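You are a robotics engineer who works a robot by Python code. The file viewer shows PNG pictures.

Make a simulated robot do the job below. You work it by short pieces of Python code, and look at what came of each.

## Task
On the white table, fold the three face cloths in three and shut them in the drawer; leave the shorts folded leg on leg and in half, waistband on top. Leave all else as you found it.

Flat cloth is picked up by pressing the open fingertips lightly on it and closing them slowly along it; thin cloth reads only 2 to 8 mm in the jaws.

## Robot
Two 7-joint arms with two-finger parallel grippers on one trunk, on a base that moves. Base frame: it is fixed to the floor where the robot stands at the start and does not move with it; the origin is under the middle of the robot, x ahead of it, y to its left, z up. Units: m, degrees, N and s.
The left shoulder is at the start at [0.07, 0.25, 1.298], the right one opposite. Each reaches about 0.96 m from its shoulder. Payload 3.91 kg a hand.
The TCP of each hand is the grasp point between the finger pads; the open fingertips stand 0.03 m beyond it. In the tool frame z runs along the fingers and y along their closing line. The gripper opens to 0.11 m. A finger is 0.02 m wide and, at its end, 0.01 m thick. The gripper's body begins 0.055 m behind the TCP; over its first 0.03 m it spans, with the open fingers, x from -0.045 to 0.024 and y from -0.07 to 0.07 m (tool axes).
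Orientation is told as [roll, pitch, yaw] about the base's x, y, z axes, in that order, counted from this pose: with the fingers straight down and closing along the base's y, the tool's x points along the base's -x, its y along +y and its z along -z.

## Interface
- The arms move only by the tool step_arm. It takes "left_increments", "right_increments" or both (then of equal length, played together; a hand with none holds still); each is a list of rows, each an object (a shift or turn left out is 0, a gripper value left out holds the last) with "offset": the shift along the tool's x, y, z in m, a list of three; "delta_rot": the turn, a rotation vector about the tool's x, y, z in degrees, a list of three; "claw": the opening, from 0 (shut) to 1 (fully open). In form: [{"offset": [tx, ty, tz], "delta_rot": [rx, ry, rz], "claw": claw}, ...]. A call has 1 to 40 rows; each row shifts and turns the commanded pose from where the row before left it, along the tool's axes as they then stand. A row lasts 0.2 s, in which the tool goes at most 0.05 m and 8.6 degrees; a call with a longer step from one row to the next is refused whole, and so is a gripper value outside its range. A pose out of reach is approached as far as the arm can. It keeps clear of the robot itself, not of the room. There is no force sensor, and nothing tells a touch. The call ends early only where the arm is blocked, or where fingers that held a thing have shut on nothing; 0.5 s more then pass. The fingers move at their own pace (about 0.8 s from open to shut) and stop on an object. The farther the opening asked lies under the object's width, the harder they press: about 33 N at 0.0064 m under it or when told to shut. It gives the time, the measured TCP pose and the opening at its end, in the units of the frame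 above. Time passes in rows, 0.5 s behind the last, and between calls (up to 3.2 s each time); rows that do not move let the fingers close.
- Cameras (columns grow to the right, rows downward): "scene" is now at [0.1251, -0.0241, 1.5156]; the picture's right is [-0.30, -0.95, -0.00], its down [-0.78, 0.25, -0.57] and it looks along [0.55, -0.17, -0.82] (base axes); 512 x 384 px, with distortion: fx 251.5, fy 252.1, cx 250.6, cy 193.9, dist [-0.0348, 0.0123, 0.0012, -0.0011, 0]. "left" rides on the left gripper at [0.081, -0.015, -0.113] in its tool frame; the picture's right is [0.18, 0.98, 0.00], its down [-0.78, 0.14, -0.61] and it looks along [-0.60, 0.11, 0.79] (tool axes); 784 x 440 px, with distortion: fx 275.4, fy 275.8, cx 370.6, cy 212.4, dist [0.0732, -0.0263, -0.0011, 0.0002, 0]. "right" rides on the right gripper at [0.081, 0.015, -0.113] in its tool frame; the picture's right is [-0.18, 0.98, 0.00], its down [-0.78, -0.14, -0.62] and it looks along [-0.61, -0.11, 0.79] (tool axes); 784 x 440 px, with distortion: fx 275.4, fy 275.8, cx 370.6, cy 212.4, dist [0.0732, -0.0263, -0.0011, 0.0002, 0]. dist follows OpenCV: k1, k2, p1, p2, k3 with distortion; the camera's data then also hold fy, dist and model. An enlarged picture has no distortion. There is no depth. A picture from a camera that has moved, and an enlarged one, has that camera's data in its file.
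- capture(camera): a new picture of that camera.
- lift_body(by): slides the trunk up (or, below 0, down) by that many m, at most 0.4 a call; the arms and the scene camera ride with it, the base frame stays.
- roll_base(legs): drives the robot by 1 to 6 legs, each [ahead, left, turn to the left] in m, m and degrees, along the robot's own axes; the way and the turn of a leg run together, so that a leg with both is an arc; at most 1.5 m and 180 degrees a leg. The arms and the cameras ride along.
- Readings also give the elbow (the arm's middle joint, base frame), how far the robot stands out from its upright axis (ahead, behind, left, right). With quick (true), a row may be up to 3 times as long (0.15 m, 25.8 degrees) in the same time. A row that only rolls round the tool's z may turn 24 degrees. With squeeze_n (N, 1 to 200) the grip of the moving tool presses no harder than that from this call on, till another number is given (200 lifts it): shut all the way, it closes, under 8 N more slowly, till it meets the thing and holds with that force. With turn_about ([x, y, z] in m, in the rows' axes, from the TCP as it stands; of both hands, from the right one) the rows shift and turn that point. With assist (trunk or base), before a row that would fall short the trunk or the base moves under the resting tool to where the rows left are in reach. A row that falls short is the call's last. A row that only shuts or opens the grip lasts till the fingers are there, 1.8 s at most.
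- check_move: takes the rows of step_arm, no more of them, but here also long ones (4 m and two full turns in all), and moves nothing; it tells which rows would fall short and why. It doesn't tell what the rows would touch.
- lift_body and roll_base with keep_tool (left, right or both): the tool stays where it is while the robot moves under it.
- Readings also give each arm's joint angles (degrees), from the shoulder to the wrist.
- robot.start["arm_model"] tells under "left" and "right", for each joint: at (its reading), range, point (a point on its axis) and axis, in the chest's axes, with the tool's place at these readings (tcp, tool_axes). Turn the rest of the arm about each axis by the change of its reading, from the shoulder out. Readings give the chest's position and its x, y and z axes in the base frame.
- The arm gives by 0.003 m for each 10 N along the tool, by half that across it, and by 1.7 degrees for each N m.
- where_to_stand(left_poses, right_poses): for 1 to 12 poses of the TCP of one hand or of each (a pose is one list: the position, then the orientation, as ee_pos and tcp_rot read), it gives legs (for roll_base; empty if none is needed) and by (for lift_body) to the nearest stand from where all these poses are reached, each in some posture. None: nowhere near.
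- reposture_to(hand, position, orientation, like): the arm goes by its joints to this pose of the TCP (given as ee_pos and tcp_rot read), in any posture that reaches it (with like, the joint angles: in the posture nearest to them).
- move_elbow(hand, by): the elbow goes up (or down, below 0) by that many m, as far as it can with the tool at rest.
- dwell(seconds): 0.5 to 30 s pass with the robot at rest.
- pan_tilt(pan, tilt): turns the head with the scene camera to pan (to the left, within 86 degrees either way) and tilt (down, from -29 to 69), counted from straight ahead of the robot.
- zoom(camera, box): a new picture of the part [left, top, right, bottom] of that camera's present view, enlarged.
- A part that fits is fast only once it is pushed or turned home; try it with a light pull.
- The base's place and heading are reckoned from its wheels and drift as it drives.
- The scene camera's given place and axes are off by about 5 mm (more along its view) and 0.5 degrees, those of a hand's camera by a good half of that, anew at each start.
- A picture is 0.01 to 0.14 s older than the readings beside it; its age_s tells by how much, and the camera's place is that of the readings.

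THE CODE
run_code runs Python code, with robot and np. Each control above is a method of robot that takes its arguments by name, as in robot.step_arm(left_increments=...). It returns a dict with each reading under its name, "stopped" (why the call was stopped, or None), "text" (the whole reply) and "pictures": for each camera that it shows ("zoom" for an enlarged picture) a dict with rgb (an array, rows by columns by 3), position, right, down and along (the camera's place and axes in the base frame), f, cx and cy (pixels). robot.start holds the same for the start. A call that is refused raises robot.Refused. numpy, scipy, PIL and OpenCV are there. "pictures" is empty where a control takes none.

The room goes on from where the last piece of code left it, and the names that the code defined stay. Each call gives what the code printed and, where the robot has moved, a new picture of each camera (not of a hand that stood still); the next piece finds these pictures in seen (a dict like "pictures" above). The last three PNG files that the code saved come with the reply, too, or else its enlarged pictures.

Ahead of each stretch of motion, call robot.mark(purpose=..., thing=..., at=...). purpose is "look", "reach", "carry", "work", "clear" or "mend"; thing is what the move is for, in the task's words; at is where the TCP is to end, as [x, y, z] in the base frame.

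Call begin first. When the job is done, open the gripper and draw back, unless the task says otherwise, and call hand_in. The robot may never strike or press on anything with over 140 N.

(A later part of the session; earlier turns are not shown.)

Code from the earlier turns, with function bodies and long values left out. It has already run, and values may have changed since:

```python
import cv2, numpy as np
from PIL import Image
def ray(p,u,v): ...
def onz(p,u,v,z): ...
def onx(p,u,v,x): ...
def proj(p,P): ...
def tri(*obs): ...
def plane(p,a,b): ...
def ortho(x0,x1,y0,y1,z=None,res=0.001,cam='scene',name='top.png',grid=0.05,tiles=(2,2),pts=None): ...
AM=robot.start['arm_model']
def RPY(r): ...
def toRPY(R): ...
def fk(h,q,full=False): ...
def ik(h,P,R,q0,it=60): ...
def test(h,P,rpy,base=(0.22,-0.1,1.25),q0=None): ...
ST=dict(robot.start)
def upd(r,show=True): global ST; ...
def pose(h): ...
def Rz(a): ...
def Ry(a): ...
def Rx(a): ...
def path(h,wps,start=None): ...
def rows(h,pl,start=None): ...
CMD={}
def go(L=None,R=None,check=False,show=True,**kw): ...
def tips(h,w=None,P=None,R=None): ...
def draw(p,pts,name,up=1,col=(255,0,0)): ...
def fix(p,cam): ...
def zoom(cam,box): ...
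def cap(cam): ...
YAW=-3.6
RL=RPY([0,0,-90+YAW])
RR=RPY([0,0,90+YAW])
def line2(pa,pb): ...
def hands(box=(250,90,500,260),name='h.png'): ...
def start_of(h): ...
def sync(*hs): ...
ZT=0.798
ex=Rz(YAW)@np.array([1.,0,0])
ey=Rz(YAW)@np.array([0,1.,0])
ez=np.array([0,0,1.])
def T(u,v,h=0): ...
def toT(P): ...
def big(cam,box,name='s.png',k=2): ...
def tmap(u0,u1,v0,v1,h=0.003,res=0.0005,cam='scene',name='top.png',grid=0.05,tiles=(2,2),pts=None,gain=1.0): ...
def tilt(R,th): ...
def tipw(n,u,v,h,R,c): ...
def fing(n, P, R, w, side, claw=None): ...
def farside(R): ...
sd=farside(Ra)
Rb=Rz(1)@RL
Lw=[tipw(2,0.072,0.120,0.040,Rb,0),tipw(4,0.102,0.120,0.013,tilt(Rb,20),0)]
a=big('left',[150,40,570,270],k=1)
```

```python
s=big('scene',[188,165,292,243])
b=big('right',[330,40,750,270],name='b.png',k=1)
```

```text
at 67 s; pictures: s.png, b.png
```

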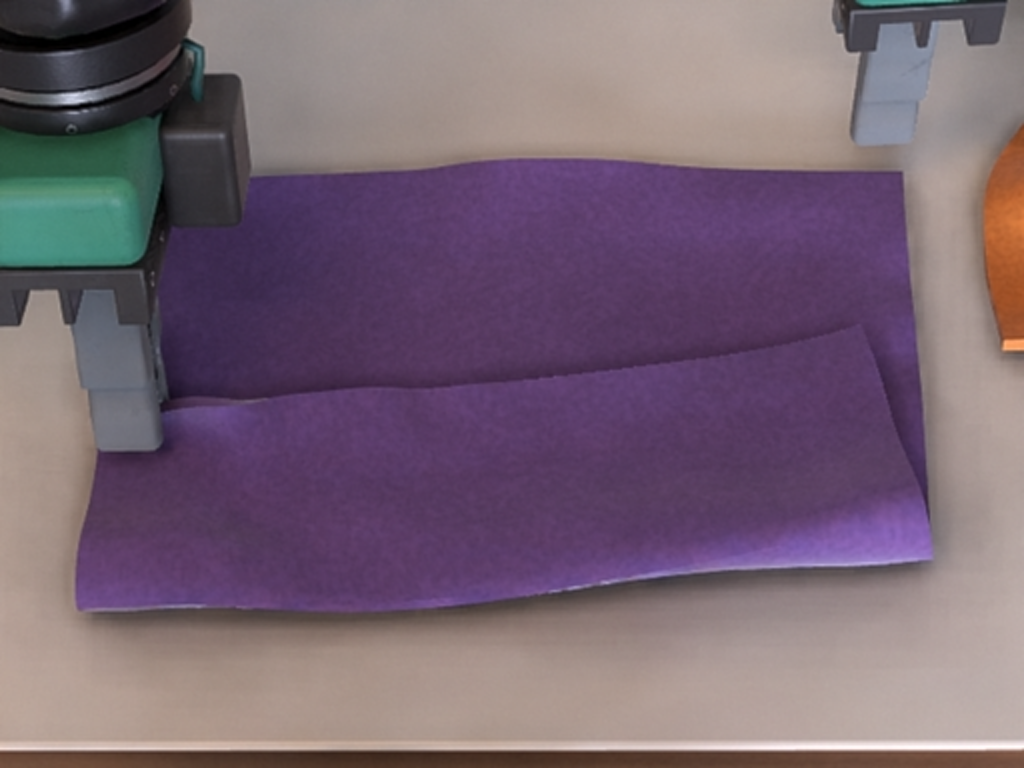

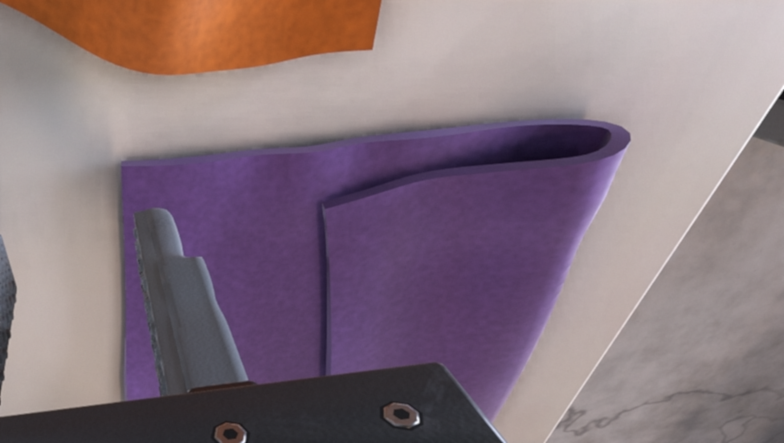

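```python
print(toT(onz(a,768,336,0.801)),toT(onz(b,123,163,0.801)))
robot.mark(purpose='reach',thing='purple face cloth',at=list(T(0.203,0.121,0.06)))
Lw=[tipw(2,0.111,0.118,0.015,tilt(Rb,24),0),tipw(2,0.111,0.118,0.019,tilt(Rb,24),0.2),tipw(2,0.140,0.119,0.045,tilt(Rb,14),0.25),tipw(3,0.200,0.121,0.030,Rb,0.34)]
Rw=[(5,None,None,None),tipw(4,0.204,-0.124,0.030,RR,0.34)]
r=go(Lw,Rw)
m=tmap(-0.03,0.30,-0.2,0.2)
a,b=hands((100,20,660,300))
```

```text
[0.2044 0.1291 0.003 ] [ 0.2106 -0.1398  0.003 ]
stopped: None | t 69.5
  left [0.8762, 0.0078, 0.857] [-0.4, -0.2, -92.9] w 0.037 q [63.4, 30.6, -87.1, 83.9, 68.3, -77.0, -34.2]
  right [0.8636, -0.2364, 0.8586] [0.3, 0.3, 86.4] w 0.0371 q [64.3, 23.6, -88.2, 80.6, 67.7, -78.2, -31.0]
  err left [ 0.001  -0.0004 -0.001 ]
  err right [-0.0002  0.0002  0.0006]
at 69 s; pictures: scene, right, left, top.png, h.png
```

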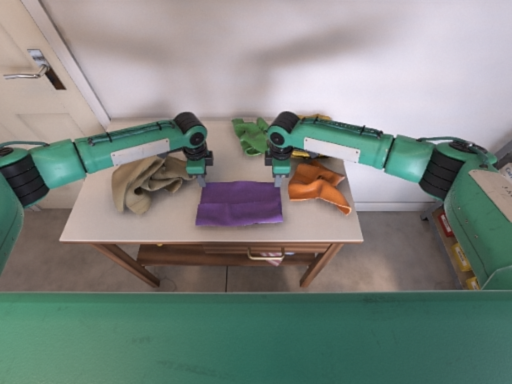

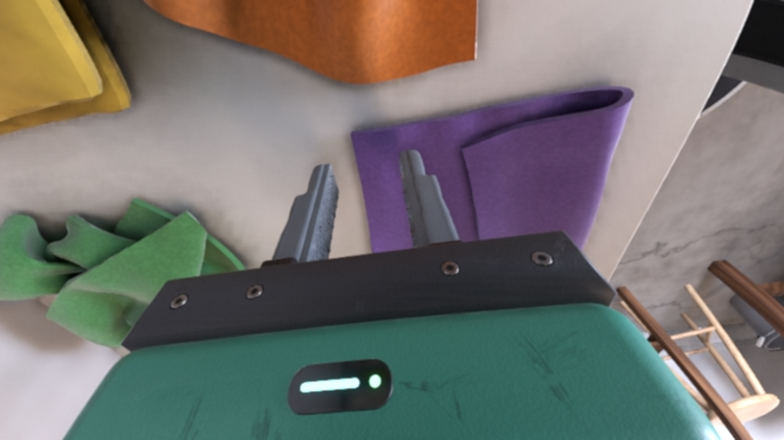

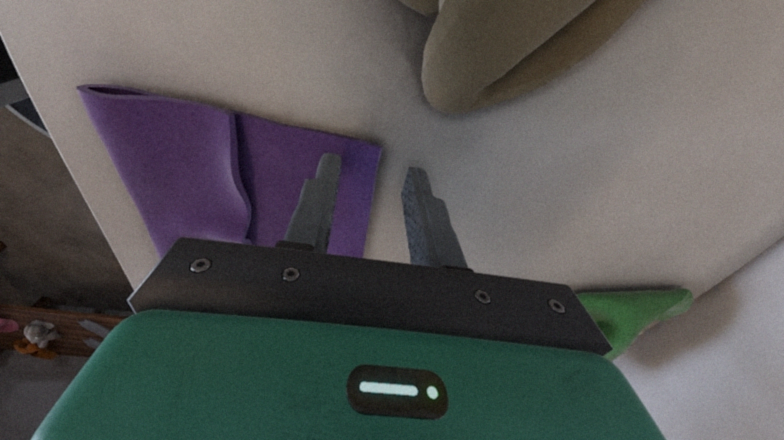

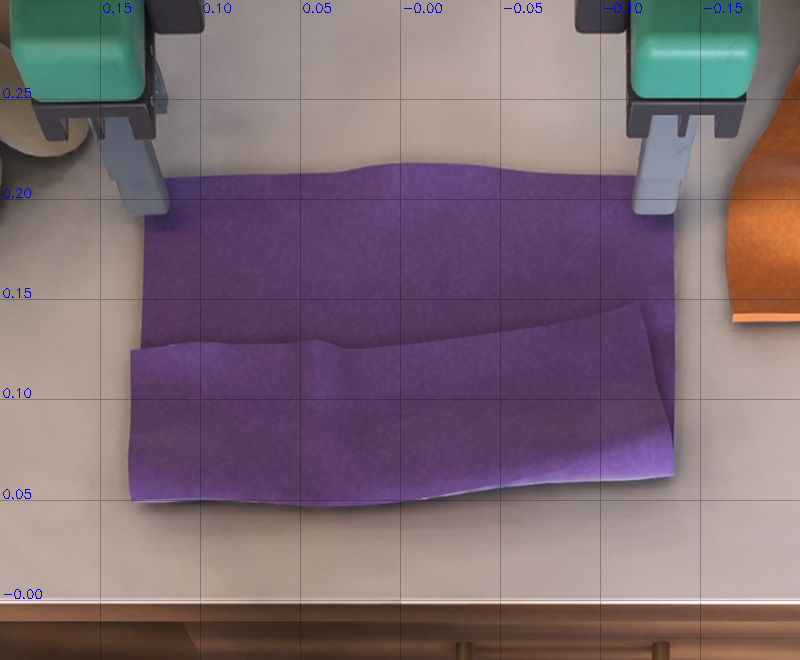

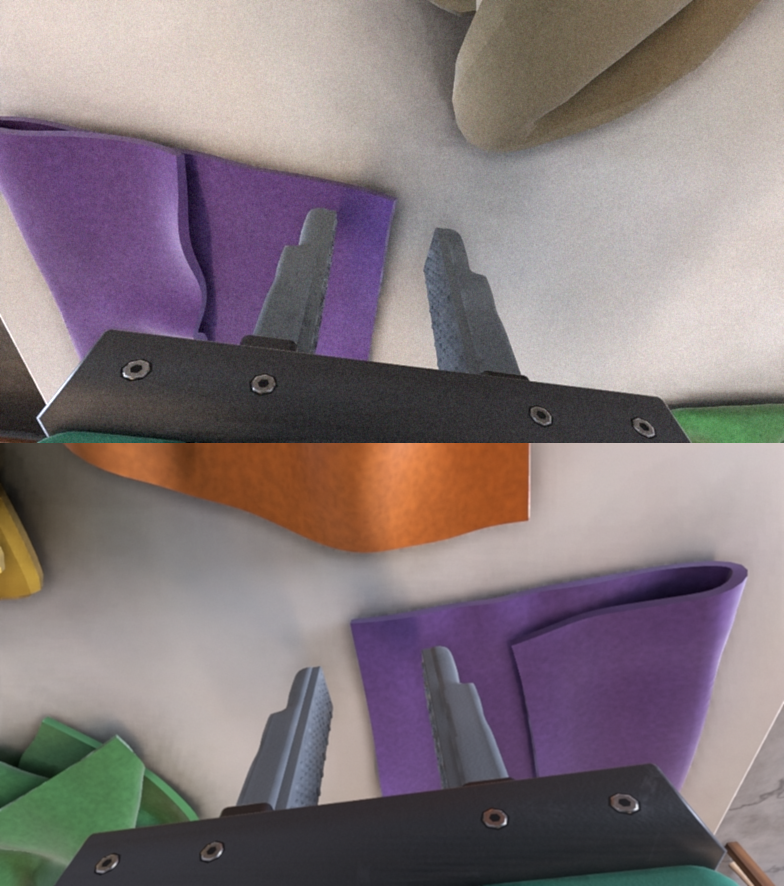

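```python
FL=toT(onz(a,395,201,0.801));FR=toT(onz(b,352,622-443,0.801));print(FL,FR)
def pinch(Rbase,u_edge,v,dirn,inset=0.022,w=0.036,th=5,h=0.0012,n0=2,hover=0.012):
    # dirn=+1: the cloth's edge is on the far side; inner finger rests on the cloth, the outer sweeps in
    R=tilt(Rbase,th*dirn);s=-dirn*farside(R);u=u_edge-dirn*inset
    return [fing(n0,T(u,v,hover),R,w,s),fing(2,T(u,v,h),R,w,s),fing(6,T(u,v,h),R,0.004,s,0),(1,None,None,0)]
Lw=pinch(RL,FL[0],FL[1]-0.012,1);Rw=pinch(RR,FR[0],FR[1]+0.012,1)
robot.mark(purpose='reach',thing='purple face cloth',at=list(Lw[-2][1]))
r=go(Lw,Rw)
a,b=hands()
```

```text
[0.2055 0.1271 0.003 ] [ 0.211 -0.139  0.003]
stopped: None | t 72.0
  left [0.8635, 0.0022, 0.8286] [-5.4, -0.4, -94.0] w 0.006 q [61.1, 28.2, -87.2, 79.3, 71.0, -77.8, -37.8]
  right [0.8531, -0.2386, 0.8333] [5.2, 0.3, 86.4] w 0.0036 q [62.1, 22.2, -87.8, 76.3, 70.6, -79.0, -34.4]
  err left [ 0.0005 -0.0009 -0.0003]
  err right [-0.0002  0.0003  0.0044]
at 72 s; pictures: scene, right, left, h.png
```

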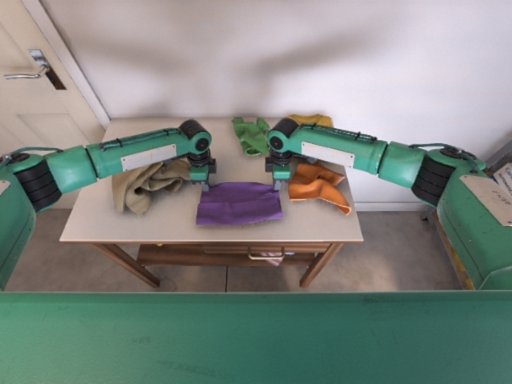

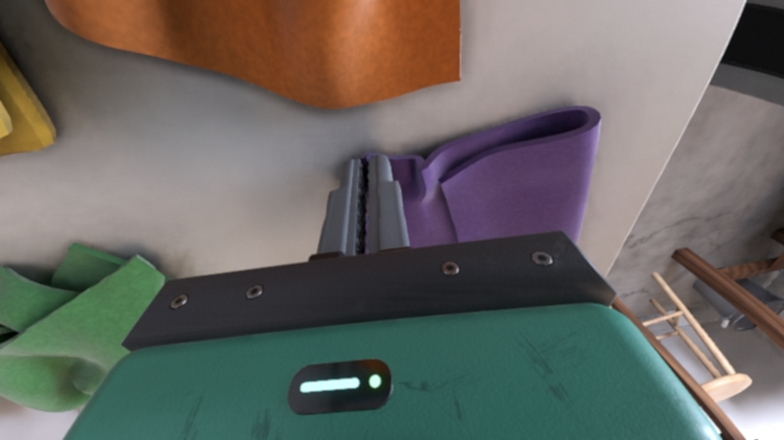

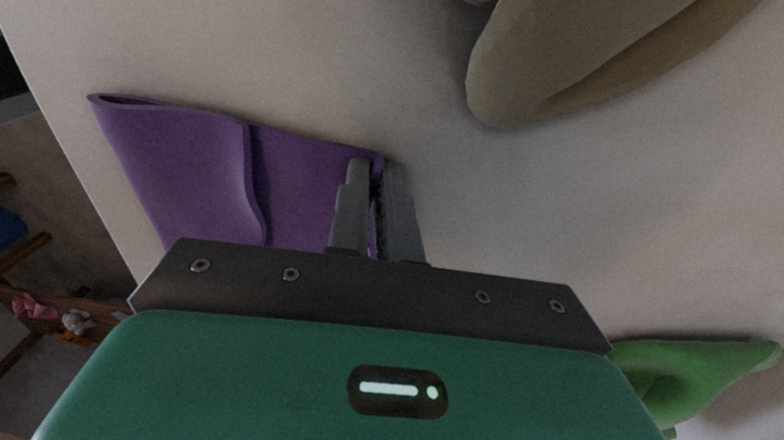

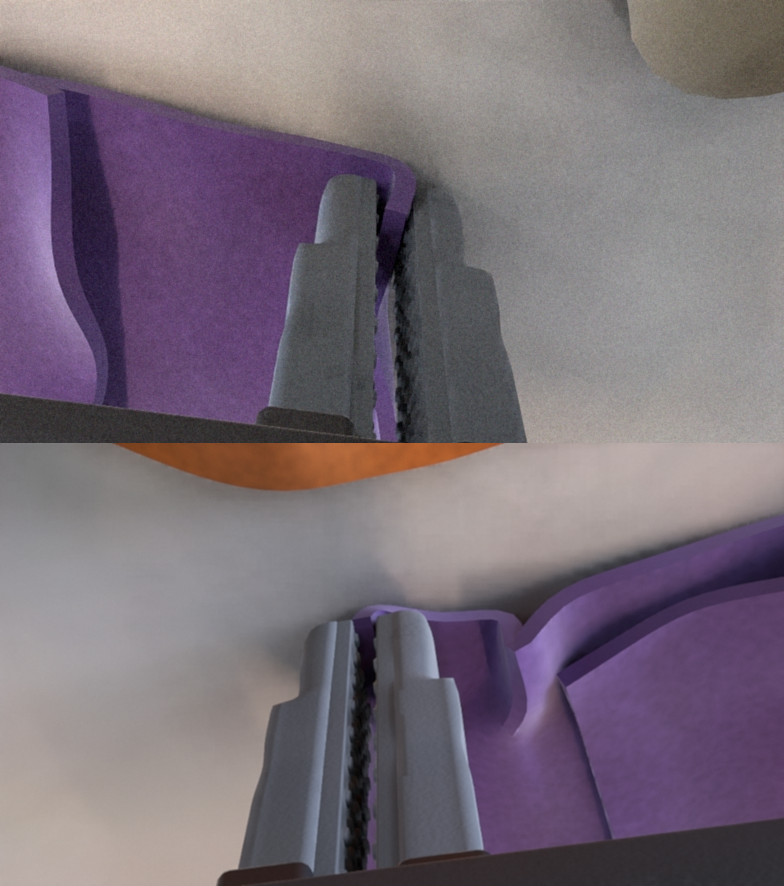

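```python
robot.mark(purpose='work',thing='purple face cloth',at=list(T(0.16,0.116,0.08)))
Lw=[tipw(2,0.185,0.116,0.022,RL,0),tipw(2,0.158,0.117,0.050,tilt(RL,-8),0)]
Rw=[tipw(2,0.190,-0.128,0.022,RR,0),tipw(2,0.165,-0.129,0.050,tilt(RR,-8),0)]
r=go(Lw,Rw)
m=tmap(-0.03,0.30,-0.2,0.2)
a,b=hands((100,20,660,300))
```

```text
stopped: None | t 73.3
  left [0.8293, 0.0071, 0.877] [7.7, -0.5, -93.8] w 0.0027 q [62.6, 36.2, -88.8, 99.4, 58.3, -75.4, -23.4]
  right [0.8192, -0.2382, 0.8789] [-7.8, -0.2, 86.5] w 0.0029 q [63.8, 29.7, -89.8, 96.2, 58.2, -76.9, -19.9]
  err left [ 0.0004 -0.     -0.0007]
  err right [-0.0012  0.0006  0.0012]
at 73 s; pictures: scene, right, left, top.png, h.png
```

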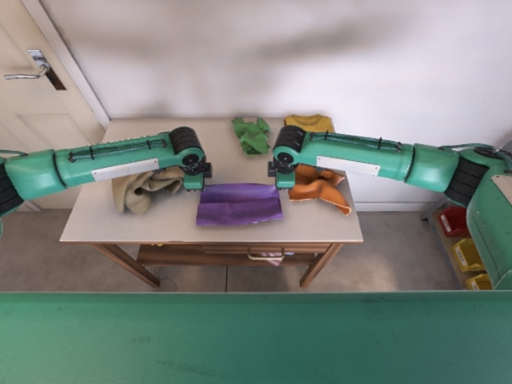

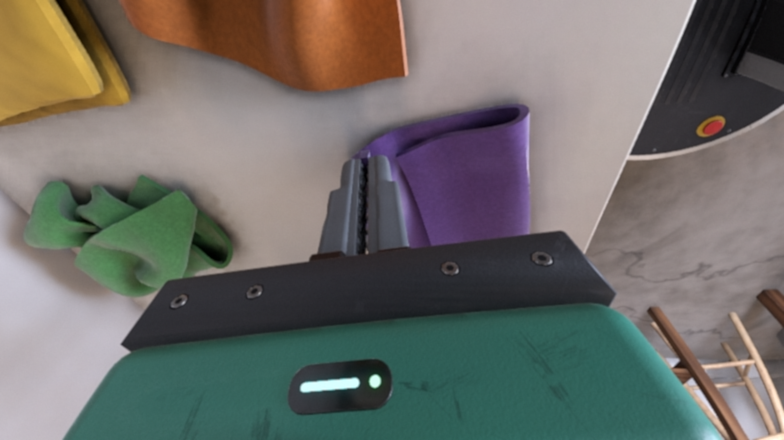

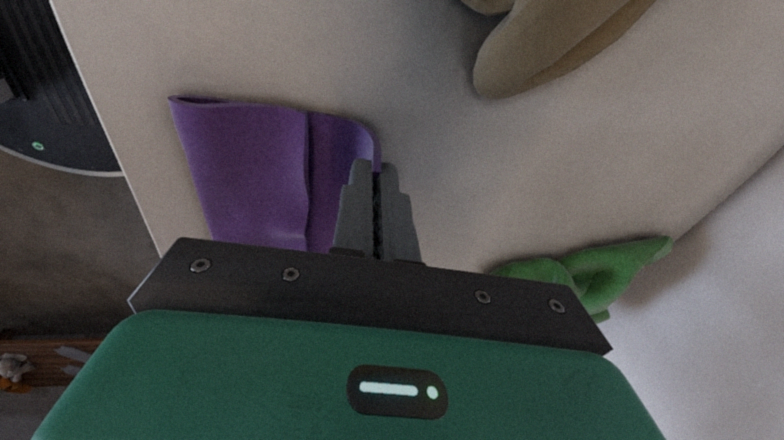

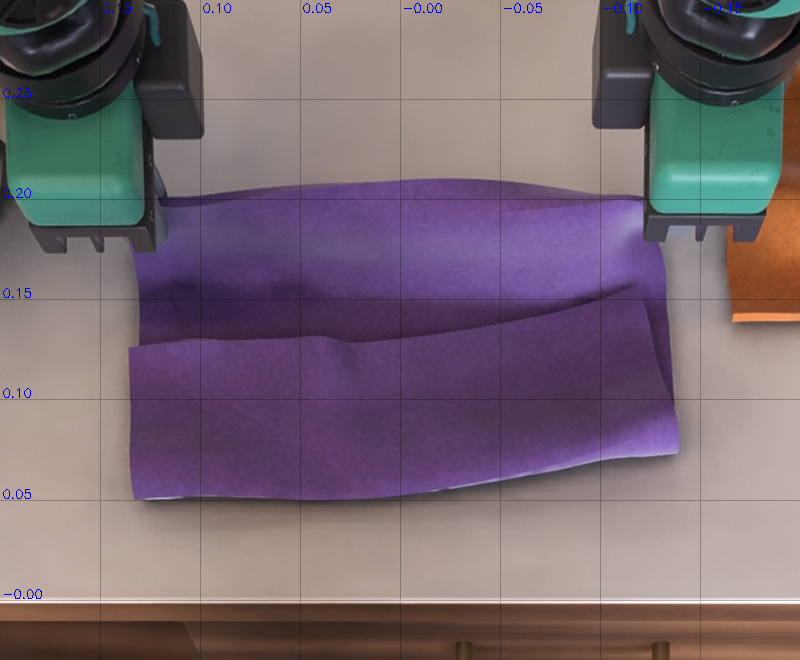

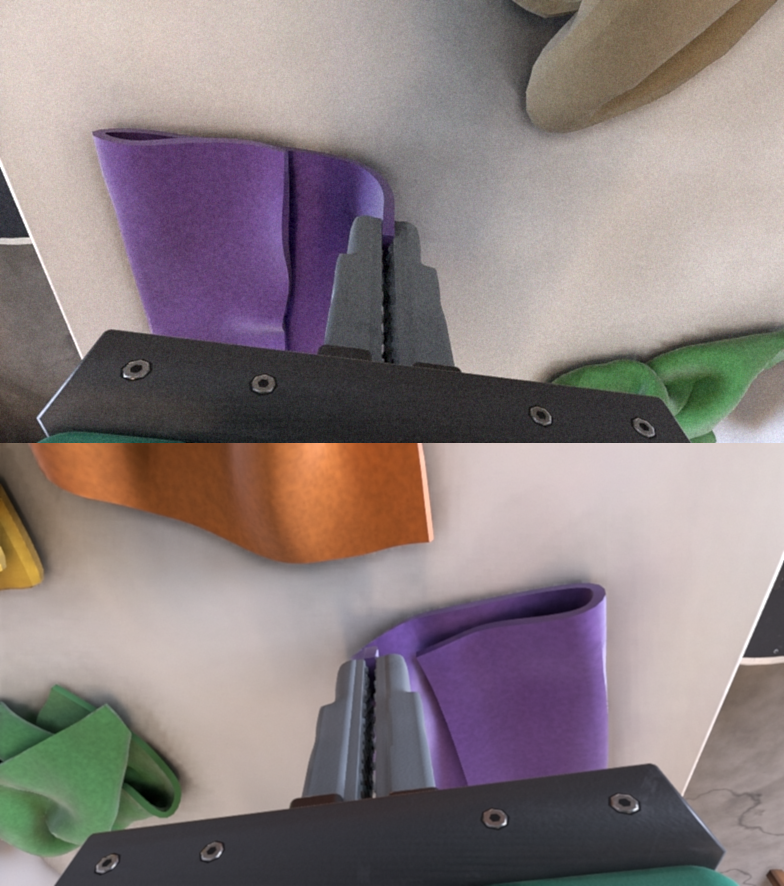

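```python
Lw=[tipw(2,0.125,0.119,0.055,tilt(RL,-20),0),tipw(2,0.100,0.121,0.038,tilt(RL,-32),0),tipw(2,0.088,0.122,0.020,tilt(RL,-42),0)]
Rw=[tipw(2,0.142,-0.127,0.050,tilt(RR,-20),0),tipw(2,0.120,-0.125,0.036,tilt(RR,-32),0),tipw(2,0.110,-0.125,0.021,tilt(RR,-42),0)]
robot.mark(purpose='work',thing='purple face cloth',at=list(Lw[-1][1]))
r=go(Lw,Rw)
m=tmap(-0.03,0.30,-0.2,0.2)
a,b=hands((170,60,590,280))
```

```text
stopped: None | t 75.0
  left [0.7432, 0.0163, 0.8406] [42.0, -0.6, -94.2] w 0.0027 q [48.4, 42.4, -98.5, 118.0, 0.4, -74.5, 6.1]
  right [0.749, -0.2301, 0.8426] [-41.9, -0.3, 86.6] w 0.0029 q [53.0, 32.9, -101.1, 112.8, 4.8, -78.3, 8.4]
  err left [-0.0003 -0.0012  0.0003]
  err right [-0.0009  0.0003  0.0013]
at 75 s; pictures: scene, right, left, top.png, h.png
```

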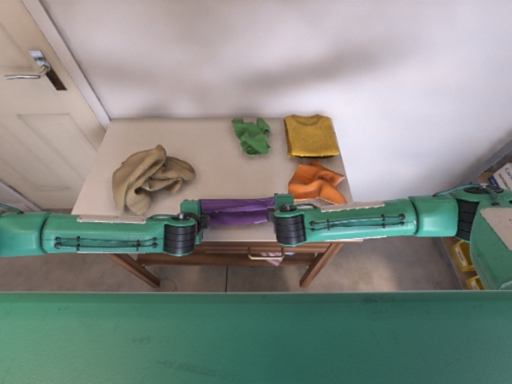

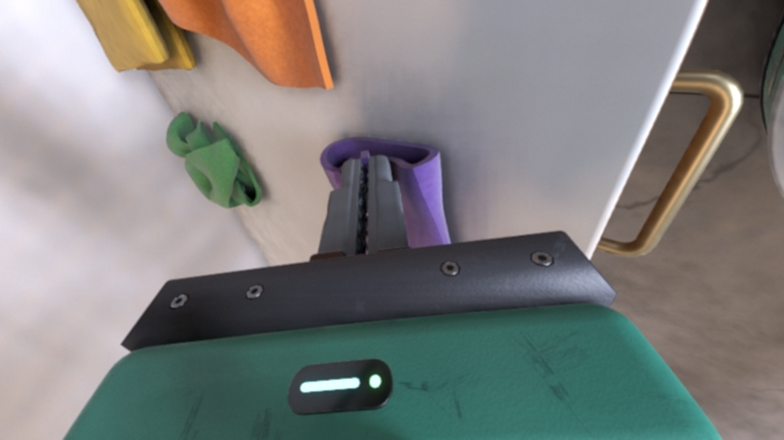

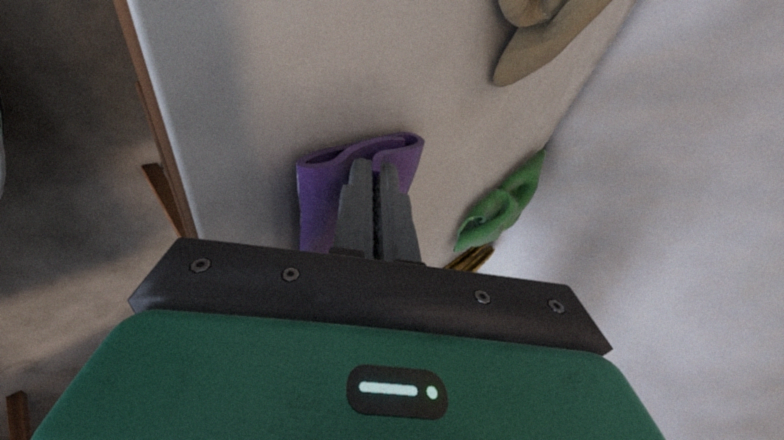

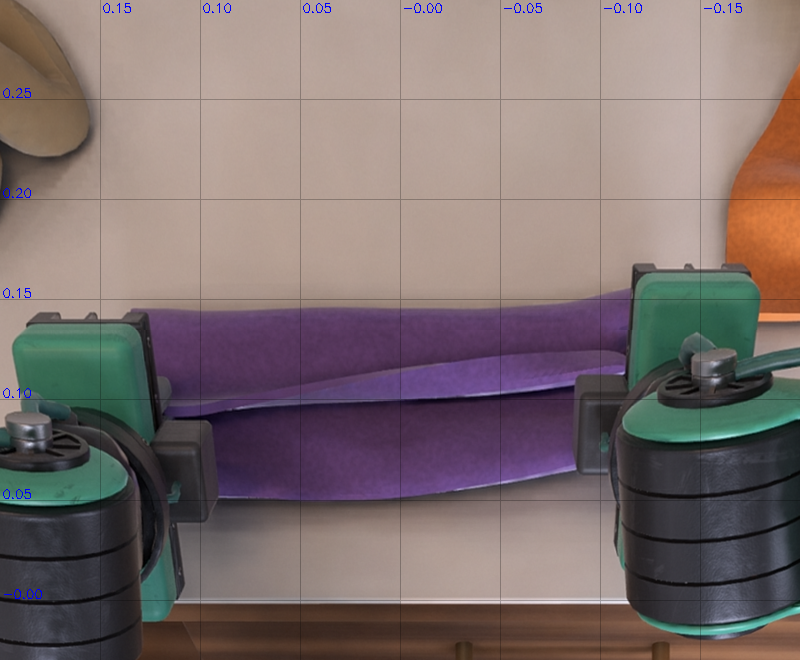

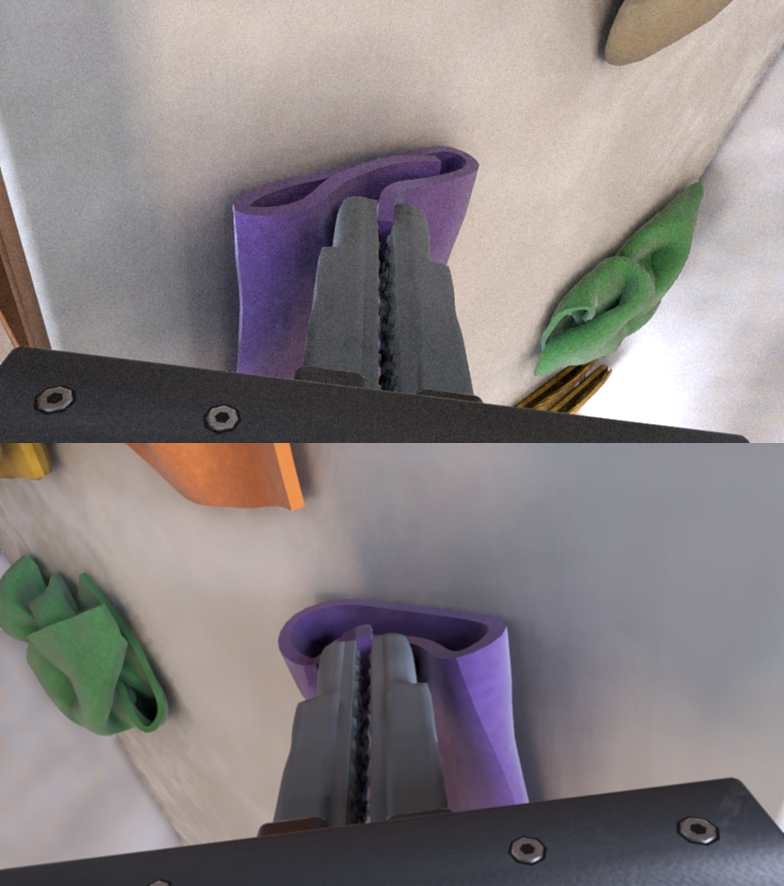

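```python
Ra,Rb=tilt(RL,-45),tilt(RR,-45)
Lw=[tipw(2,0.080,0.122,0.020,Ra,0),tipw(2,0.080,0.122,0.025,Ra,0.18),tipw(3,0.040,0.124,0.050,Ra,0.25),tipw(5,0.02,0.20,0.10,tilt(RL,-25),0.4)]
Rw=[tipw(2,0.102,-0.125,0.021,Rb,0),tipw(2,0.102,-0.125,0.026,Rb,0.18),tipw(3,0.060,-0.126,0.052,Rb,0.25),tipw(5,-0.05,-0.15,0.04,tilt(RR,-50),0.35)]
robot.mark(purpose='clear',thing='purple face cloth',at=list(Lw[-1][1]))
c=go(Lw,Rw,check=True)
r=go(Lw,Rw)
m=tmap(-0.08,0.30,-0.2,0.2)
```

```text
maxstep 0.028 4.0 every row is in reach
stopped: None | t 77.9
  left [0.6891, 0.0999, 0.9246] [24.7, -0.3, -93.7] w 0.0445 q [56.8, 59.6, -94.3, 135.0, 29.2, -75.8, -5.2]
  right [0.5857, -0.2449, 0.8588] [-49.7, 0.0, 86.4] w 0.0388 q [42.6, 35.9, -113.6, 130.1, -20.7, -98.5, 17.0]
  err left [ 0.0012  0.0008 -0.0006]
  err right [-0.      0.0002  0.0015]
at 78 s; pictures: scene, right, left, top.png
```

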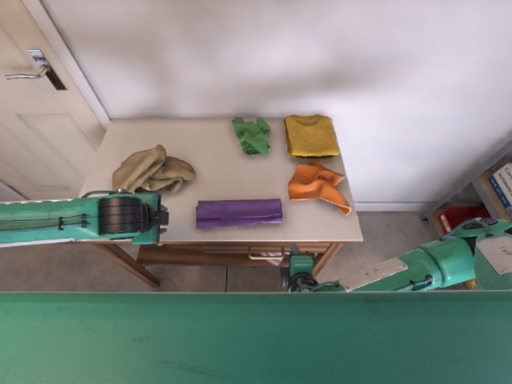

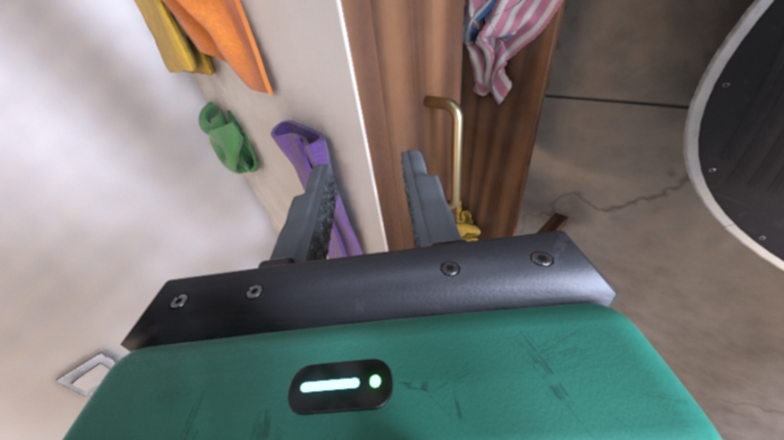

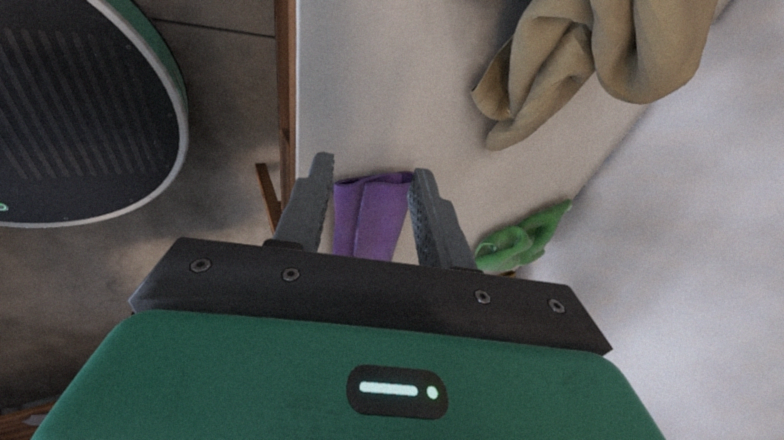

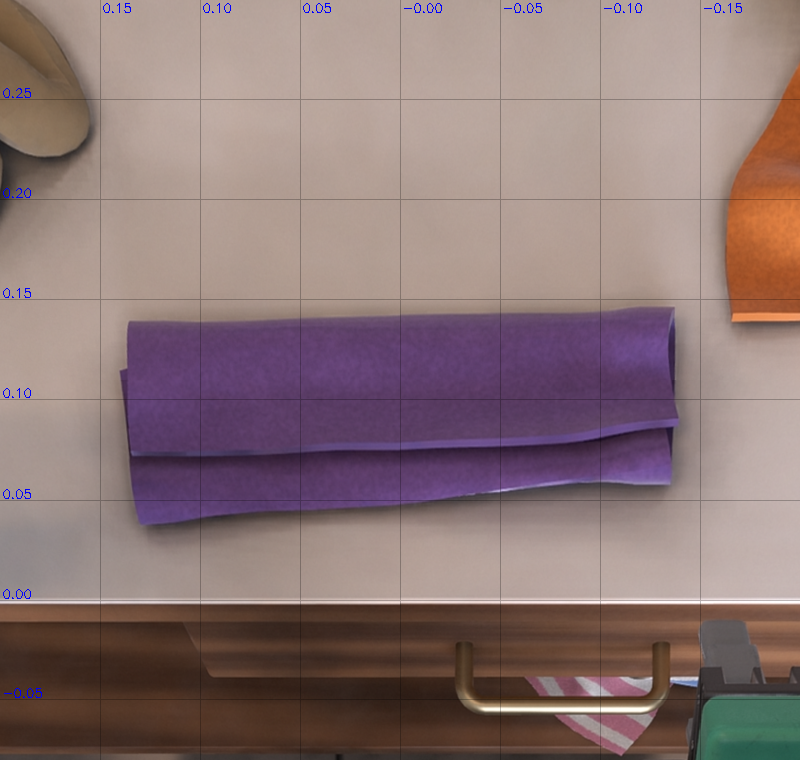

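```python
s=big('scene',[195,228,335,290],k=2)
b=big('right',[320,0,620,260],name='b.png',k=1)
```

```text
at 78 s; pictures: s.png, b.png
```

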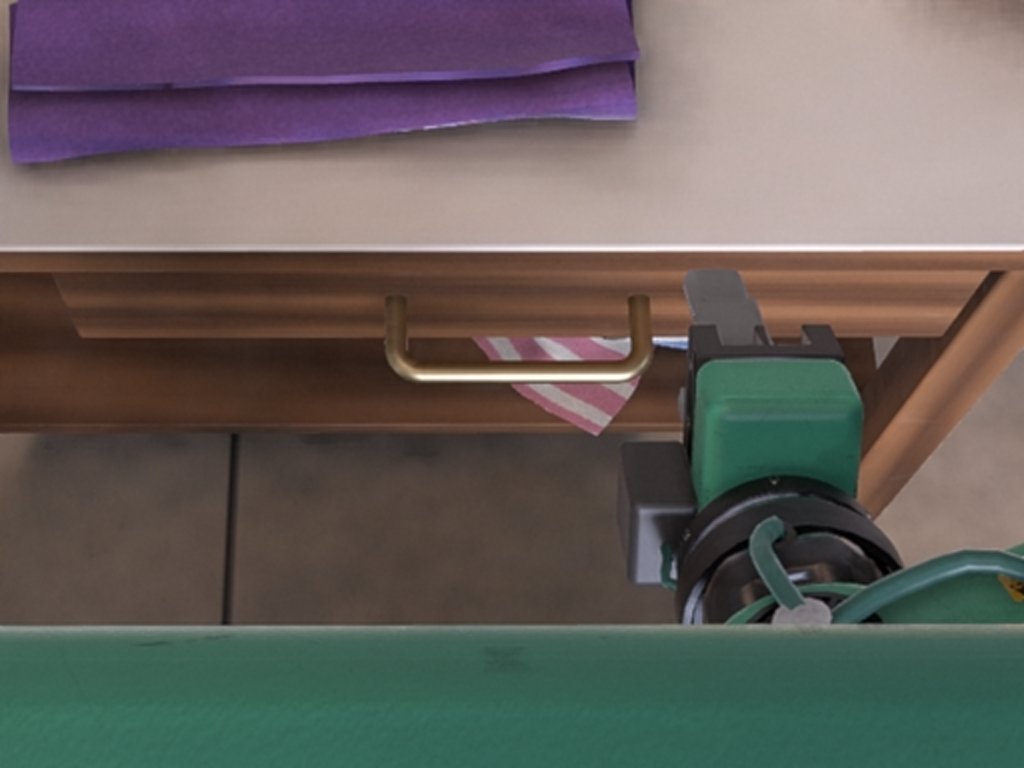

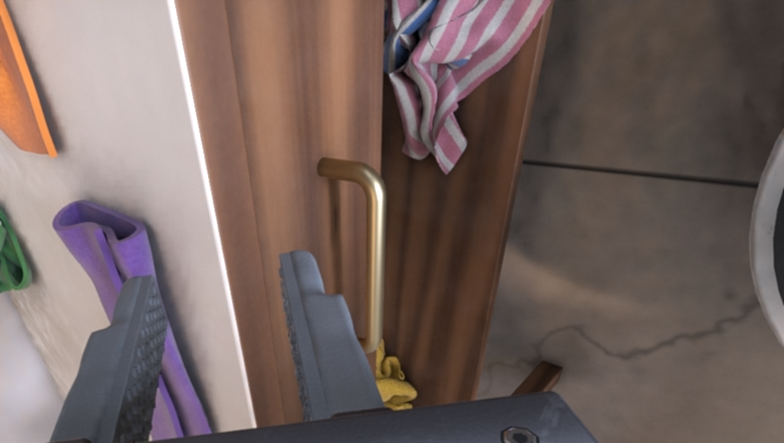

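```python
X,e=tri((s,639,299),(b,322,166));print('post foot R',toT(X),X,e)
o2,n2=plane(b,(378,200),(375,330))
for uv in((420,372),(620,372)):
    o,r=ray(s,*uv);t=((o2-o)@n2)/(r@n2);print('bar',toT(o+t*r),o+t*r)
o2,n2=plane(b,(384,10),(381,150))
for uv in((80,337),(942,337)):
    o,r=ray(s,*uv);t=((o2-o)@n2)/(r@n2);print('front bottom',toT(o+t*r),o+t*r)
def cdT(h,P,R,q0=None):
    C=np.array(ST['chest position']);A=np.array(ST['chest axes']).T
    return C,A
print(ST['chest position'],ST['chest axes'])
for th in(-35,-45,-55):
  for pull in(0.26,0.32):
    Rb=tilt(RR,th)
    Rw=[(5,T(-0.05,-0.088,-0.05),Rb,0.35),(3,T(-0.03,-0.088,-0.075),Rb,0.35),(12,T(-0.03-pull,-0.088,-0.075),Rb,0)]
    print(th,pull);c=go(None,Rw,check=True)
```

```text
post foot R [ 0.0106 -0.1437 -0.0832] [ 0.6695 -0.244   0.7148] [0.0014055091136162493, 0.0014055091136161355]
bar [-0.0255 -0.0428 -0.0795] [ 0.6398 -0.1411  0.7185]
bar [-0.0252 -0.1315 -0.0809] [ 0.6346 -0.2297  0.7171]
front bottom [ 0.0078  0.1179 -0.1283] [0.6832 0.0171 0.6697]
front bottom [ 0.0076 -0.2922 -0.1298] [ 0.6572 -0.3921  0.6682]
[0.2611, -0.1046, 1.2987] [[0.998, -0.0627, -0.003], [0.0627, 0.998, -0.0004], [0.003, 0.0003, 1.0]]
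-35 0.26
maxstep 0.042 3.0 every row is in reach
-35 0.32
maxstep 0.051 3.0 right hand would fall short: row 20 (row 20: the arm would meet the robot's body; short by 0.029 m and 0.0 degrees; no clear posture reaches the last pose from here; it does with the base 0.0 m ahead and 0.1 to the left; it does with the tool turned by [-8.0, 11.0, -6.0] degrees about the base axes; with assist the robot looks for a place from which the rows are in reach)
-45 0.26
maxstep 0.042 1.0 every row is in reach
-45 0.32
maxstep 0.051 1.0 right hand would fall short: row 20 (row 20: the arm would meet the robot's body; short by 0.054 m and 0.0 degrees; no clear posture reaches the last pose from here; it does with the base 0.0 m ahead and 0.1 to the left; it does with the tool turned by [-14.0, 22.0, -15.0] degrees about the base axes; with assist the robot looks for a place from which the rows are in reach)
-55 0.26
maxstep 0.042 1.0 right hand would fall short: row 20 (row 20: the arm would meet the robot's body; short by 0.016 m and 0.0 degrees; no clear posture reaches the last pose from here; it does with the base 0.0 m ahead and 0.1 to the left; it does with the tool turned by [-5.0, 11.0, -9.0] degrees about the base axes; with assist the robot looks for a place from which the rows are in reach)
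-55 0.32
maxstep 0.051 1.0 right hand would fall short: row 19, 20 (row 19: the arm would meet the robot's body; short by 0.025 m and 0.0 degrees; no clear posture reaches the last pose from here; it does with the base 0.0 m ahead and 0.1 to the left; it does with the tool turned by [2.0, 30.0, 0.0] degrees about the base axes; with assist the robot looks for a place from which the rows are in reach)
at 78 s; pictures: scene
```

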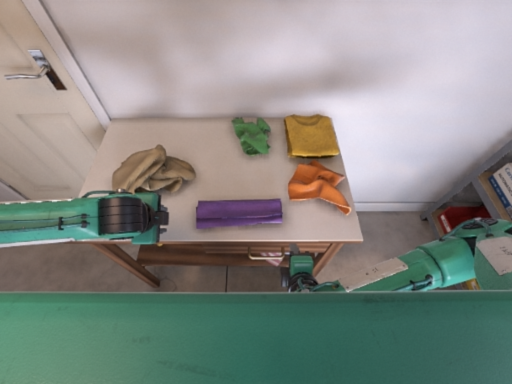

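```python
RH=tilt(RR,-40);BAR=T(-0.0254,-0.087,-0.081)
PH=BAR-0.016*RH[:,2]
Rw=[(4,PH-0.05*RH[:,2]-0.004*ex,RH,0.30),(4,PH,RH,0.30)]
robot.mark(purpose='reach',thing='drawer',at=list(PH))
r=go(None,Rw)
b=big('right',[250,90,500,260],name='b.png',k=1)
print(proj(b,np.array([BAR-0.03*ey,BAR,BAR+0.03*ey])))
```

```text
stopped: None | t 80.0
  left [0.6886, 0.1001, 0.9247] [24.8, -0.3, -93.7] w 0.0445 q [56.8, 59.5, -94.3, 135.0, 29.0, -75.8, -5.1]
  right [0.6265, -0.1848, 0.7301] [-40.0, 0.0, 86.3] w 0.0328 q [38.4, 25.0, -108.7, 105.6, -9.5, -82.5, 18.5]
  err right [-0.0004 -0.0002  0.0008]
[[338.1834 115.0225]
 [368.8281 251.7607]
 [392.9033 359.1858]]
at 80 s; pictures: scene, right, b.png
```

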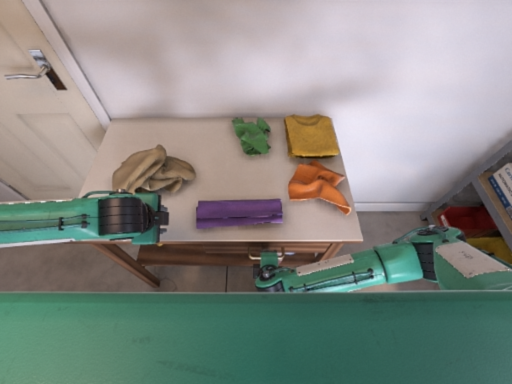

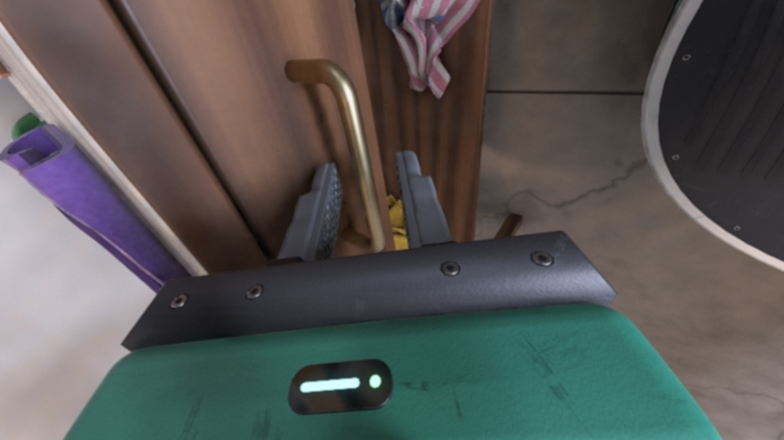

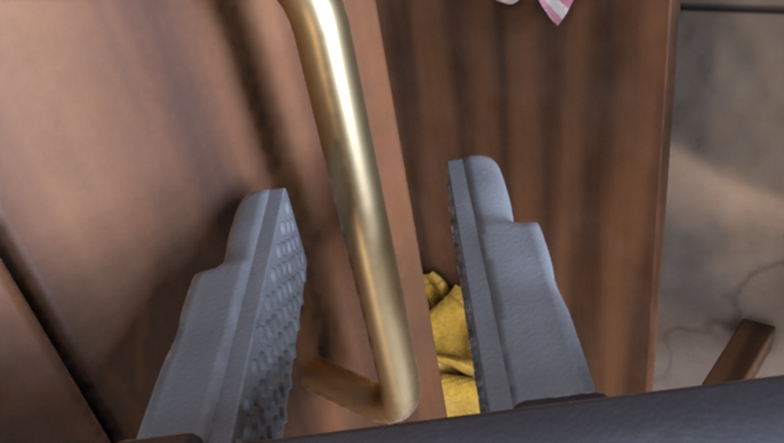

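```python
robot.mark(purpose='work',thing='drawer',at=list(PH-0.15*ex))
r=go(None,[(2,None,None,0),(1,None,None,0),(3,PH-0.015*ex,RH,0)])
e=pose('right')[0]-CMD['right'][0]
if r['stopped'] is None and np.linalg.norm(e)<0.008:
    r=go(None,[(8,PH-0.15*ex,RH,0)])
```

```text
stopped: None | t 82.0
  left [0.6887, 0.1002, 0.9248] [24.8, -0.3, -93.7] w 0.0445 q [56.8, 59.5, -94.3, 135.1, 29.0, -75.9, -5.1]
  right [0.6153, -0.1836, 0.7315] [-40.4, 0.2, 86.6] w 0.0097 q [38.2, 24.7, -110.0, 106.6, -10.5, -84.1, 19.3]
  err right [0.0033 0.     0.0022]
stopped: None | t 84.0
  left [0.6885, 0.1002, 0.9248] [24.8, -0.3, -93.7] w 0.0445 q [56.8, 59.5, -94.3, 135.0, 29.0, -75.8, -5.1]
  right [0.4802, -0.1747, 0.7319] [-40.7, 0.2, 86.5] w 0.0097 q [27.8, 22.9, -117.3, 111.7, -22.1, -96.6, 24.3]
  err right [0.003  0.0005 0.0026]
at 84 s; pictures: scene, right
```

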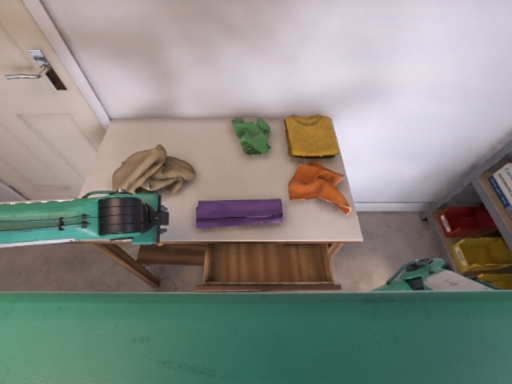

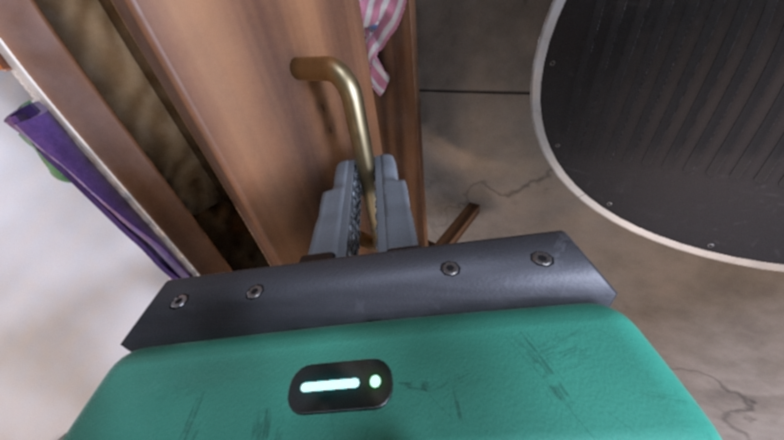

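```python
s=big('scene',[190,215,350,300],k=2)
l=cap('left');Image.fromarray(np.clip(l['rgb']*1.7,0,255).astype(np.uint8)).save('l.png')
```

```text
at 84 s; pictures: s.png, l.png
```

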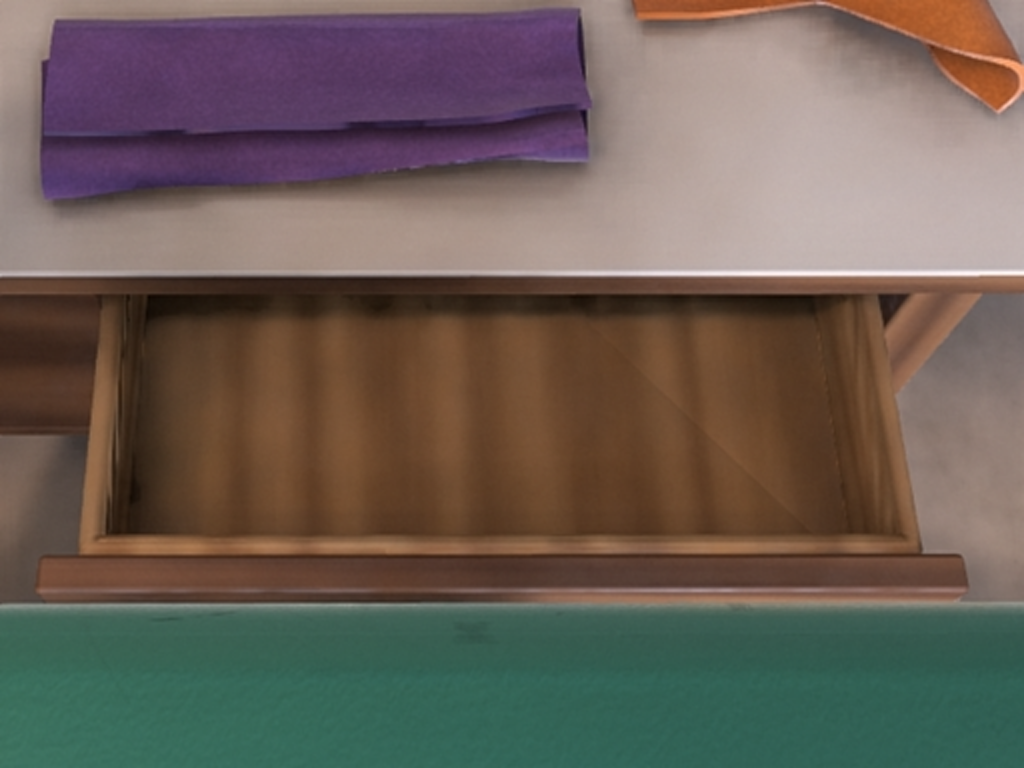

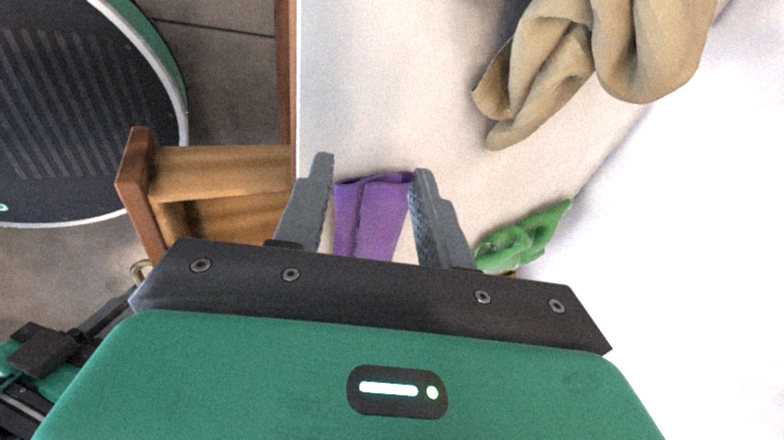

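```python
X,e=tri((s,37,590),(l,116,183));print('panel top front-left',toT(X),e)
X,e=tri((s,40,556),(l,138,184));print('panel top back-left',toT(X),e)
o2,n2=plane(l,(152,195),(285,191))
for uv in((111,300),(95,530)):
    o,r=ray(s,*uv);t=((o2-o)@n2)/(r@n2);print('left wall top',toT(o+t*r))
for zt in(-0.035,-0.042):
    a1=toT(onz(s,103,535,ZT+zt));a2=toT(onz(s,897,535,ZT+zt));print('rim',a1,a2,a1[1]-a2[1])
    for zf in(-0.11,-0.115,-0.12):
        a1=toT(onz(s,127,535,ZT+zf));a2=toT(onz(s,850,535,ZT+zf));print('  floor',a1,a2,a1[1]-a2[1])
```

```text
panel top front-left [-0.1356  0.1212 -0.0359] [0.000751543044943102, 0.0007515430449430944]
panel top back-left [-0.1215  0.1208 -0.033 ] [0.0006838329297421717, 0.0006838329297421126]
left wall top [ 0.0005  0.0996 -0.034 ]
left wall top [-0.1064  0.0991 -0.0462]
rim [-0.1113  0.0933 -0.035 ] [-0.112  -0.2682 -0.035 ] 0.3615389468478754
  floor [-0.0937  0.0939 -0.11  ] [-0.0944 -0.2683 -0.11  ] 0.36217452551489043
  floor [-0.0925  0.0946 -0.115 ] [-0.0933 -0.2697 -0.115 ] 0.36437349435829014
  floor [-0.0914  0.0954 -0.12  ] [-0.0921 -0.2712 -0.12  ] 0.3665724632016897
rim [-0.1097  0.0945 -0.042 ] [-0.1104 -0.2704 -0.042 ] 0.36492002785227795
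  floor [-0.0937  0.0939 -0.11  ] [-0.0944 -0.2683 -0.11  ] 0.36217452551489043
  floor [-0.0925  0.0946 -0.115 ] [-0.0933 -0.2697 -0.115 ] 0.36437349435829014
  floor [-0.0914  0.0954 -0.12  ] [-0.0921 -0.2712 -0.12  ] 0.3665724632016897
at 84 s; pictures: none, as the robot has not moved
```

```python
robot.mark(purpose='work',thing='drawer',at=list(PH-0.30*ex))
def hand_at(d,th):
    R=tilt(RR,th);return BAR-d*ex-0.016*R[:,2]+0.001*ez,R
D=0.15
for d,th,n in((0.20,-37,5),(0.225,-35,3),(0.25,-33,3),(0.275,-30,3),(0.30,-27,3)):
    P,R=hand_at(d,th)
    r=go(None,[(n,P,R,0)],show=False)
    e=(pose('right')[0]-CMD['right'][0]);print(d,r['stopped'],e@ex,e@ez,ST['right_grip_width'],ST['right_tcp_rot'])
    D=d
    if r['stopped'] or e@ex>0.0065: break
```

```text
0.2 None 0.003385438570649631 0.0022218318392431824 0.0097 [-37.8, 0.3, 86.7]
0.225 None 0.003281698831251155 0.0023935672913760753 0.0097 [-35.7, 0.2, 86.7]
0.25 None 0.003272859784088233 0.0026812709128730683 0.0097 [-33.7, 0.2, 86.7]
0.275 None 0.00311259727090406 0.003043593539448941 0.0097 [-30.8, 0.3, 86.6]
0.3 None 0.003011372830777005 0.003443895612986081 0.0097 [-27.8, 0.3, 86.5]
at 89 s; pictures: scene, right
```

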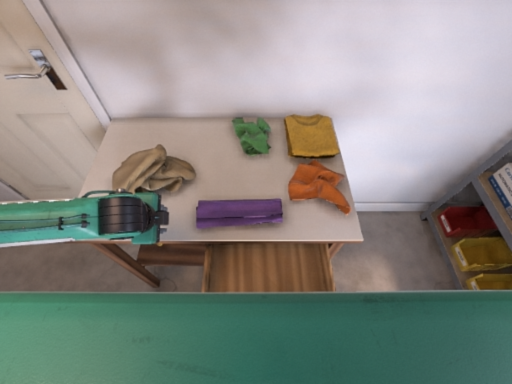

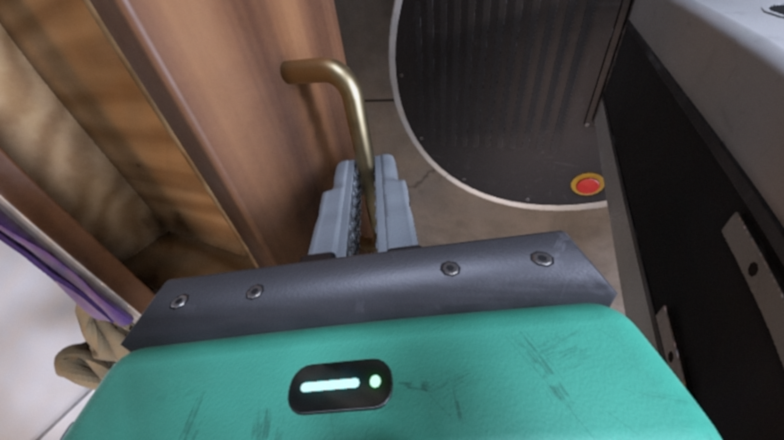

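```python
p=cap('right')
print('back-left floor corner',toT(onz(p,165,235,ZT-0.116)))
print(ST['right_joint angles'],toT(ST['right_elbow']),ST['right_elbow'],ST['chest position'])
b=big('right',[0,100,330,330],name='b.png',k=1)
base=np.array(ST['chest position']);Rc=np.array(ST['chest axes']).T
def ikw(h,P,R,q0=None):
    base=np.array(ST['chest position']);Rc=np.array(ST['chest axes']).T
    q,e=ik(h,Rc.T@(P-base),Rc.T@R,ST[h+'_joint angles'] if q0 is None else q0)
    return q.round(0),round(e,4)
R0y=RPY([0,0,YAW])
for u,hh,th in((0.10,0.03,0),(-0.02,-0.08,-25),(-0.115,-0.08,0),(-0.21,-0.08,0)):
    for h,v,q0 in(('left',0.035,AM['left']['at']),('right',-0.21,AM['right']['at'])):
        print(h,u,ikw(h,T(u,v,hh),tilt(R0y,th),q0))
```

```text
back-left floor corner [ 0.1758  0.1208 -0.116 ]
[16.5, 21.2, -121.5, 115.2, -21.2, -102.2, 26.5] [-0.2417 -0.4103  0.134 ] [0.401, -0.4943, 0.932] [0.2604, -0.1037, 1.2978]
left 0.1 (array([ 42.,  23., -70.,  94.,  47., -91.,  63.]), np.float64(0.0))
right 0.1 (array([ 27.,  30., -47., 100.,  40., -97.,  46.]), np.float64(0.0))
left -0.02 (array([ 26.,  27., -85., 104.,   4., -76.,  85.]), np.float64(0.0001))
right -0.02 (array([ -0.,  35., -50., 109.,   0., -67.,  58.]), np.float64(0.0001))
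left -0.115 (array([ 24.,  28., -82., 108.,  27., -84.,  79.]), np.float64(0.0))
right -0.115 (array([  1.,  37., -53., 114.,  22., -83.,  56.]), np.float64(0.0))
left -0.21 (array([ 17.,  30., -88., 114.,  18., -86.,  87.]), np.float64(0.0002))
right -0.21 (array([-10.,  41., -55., 121.,  13., -81.,  62.]), np.float64(0.0))
at 89 s; pictures: b.png
```

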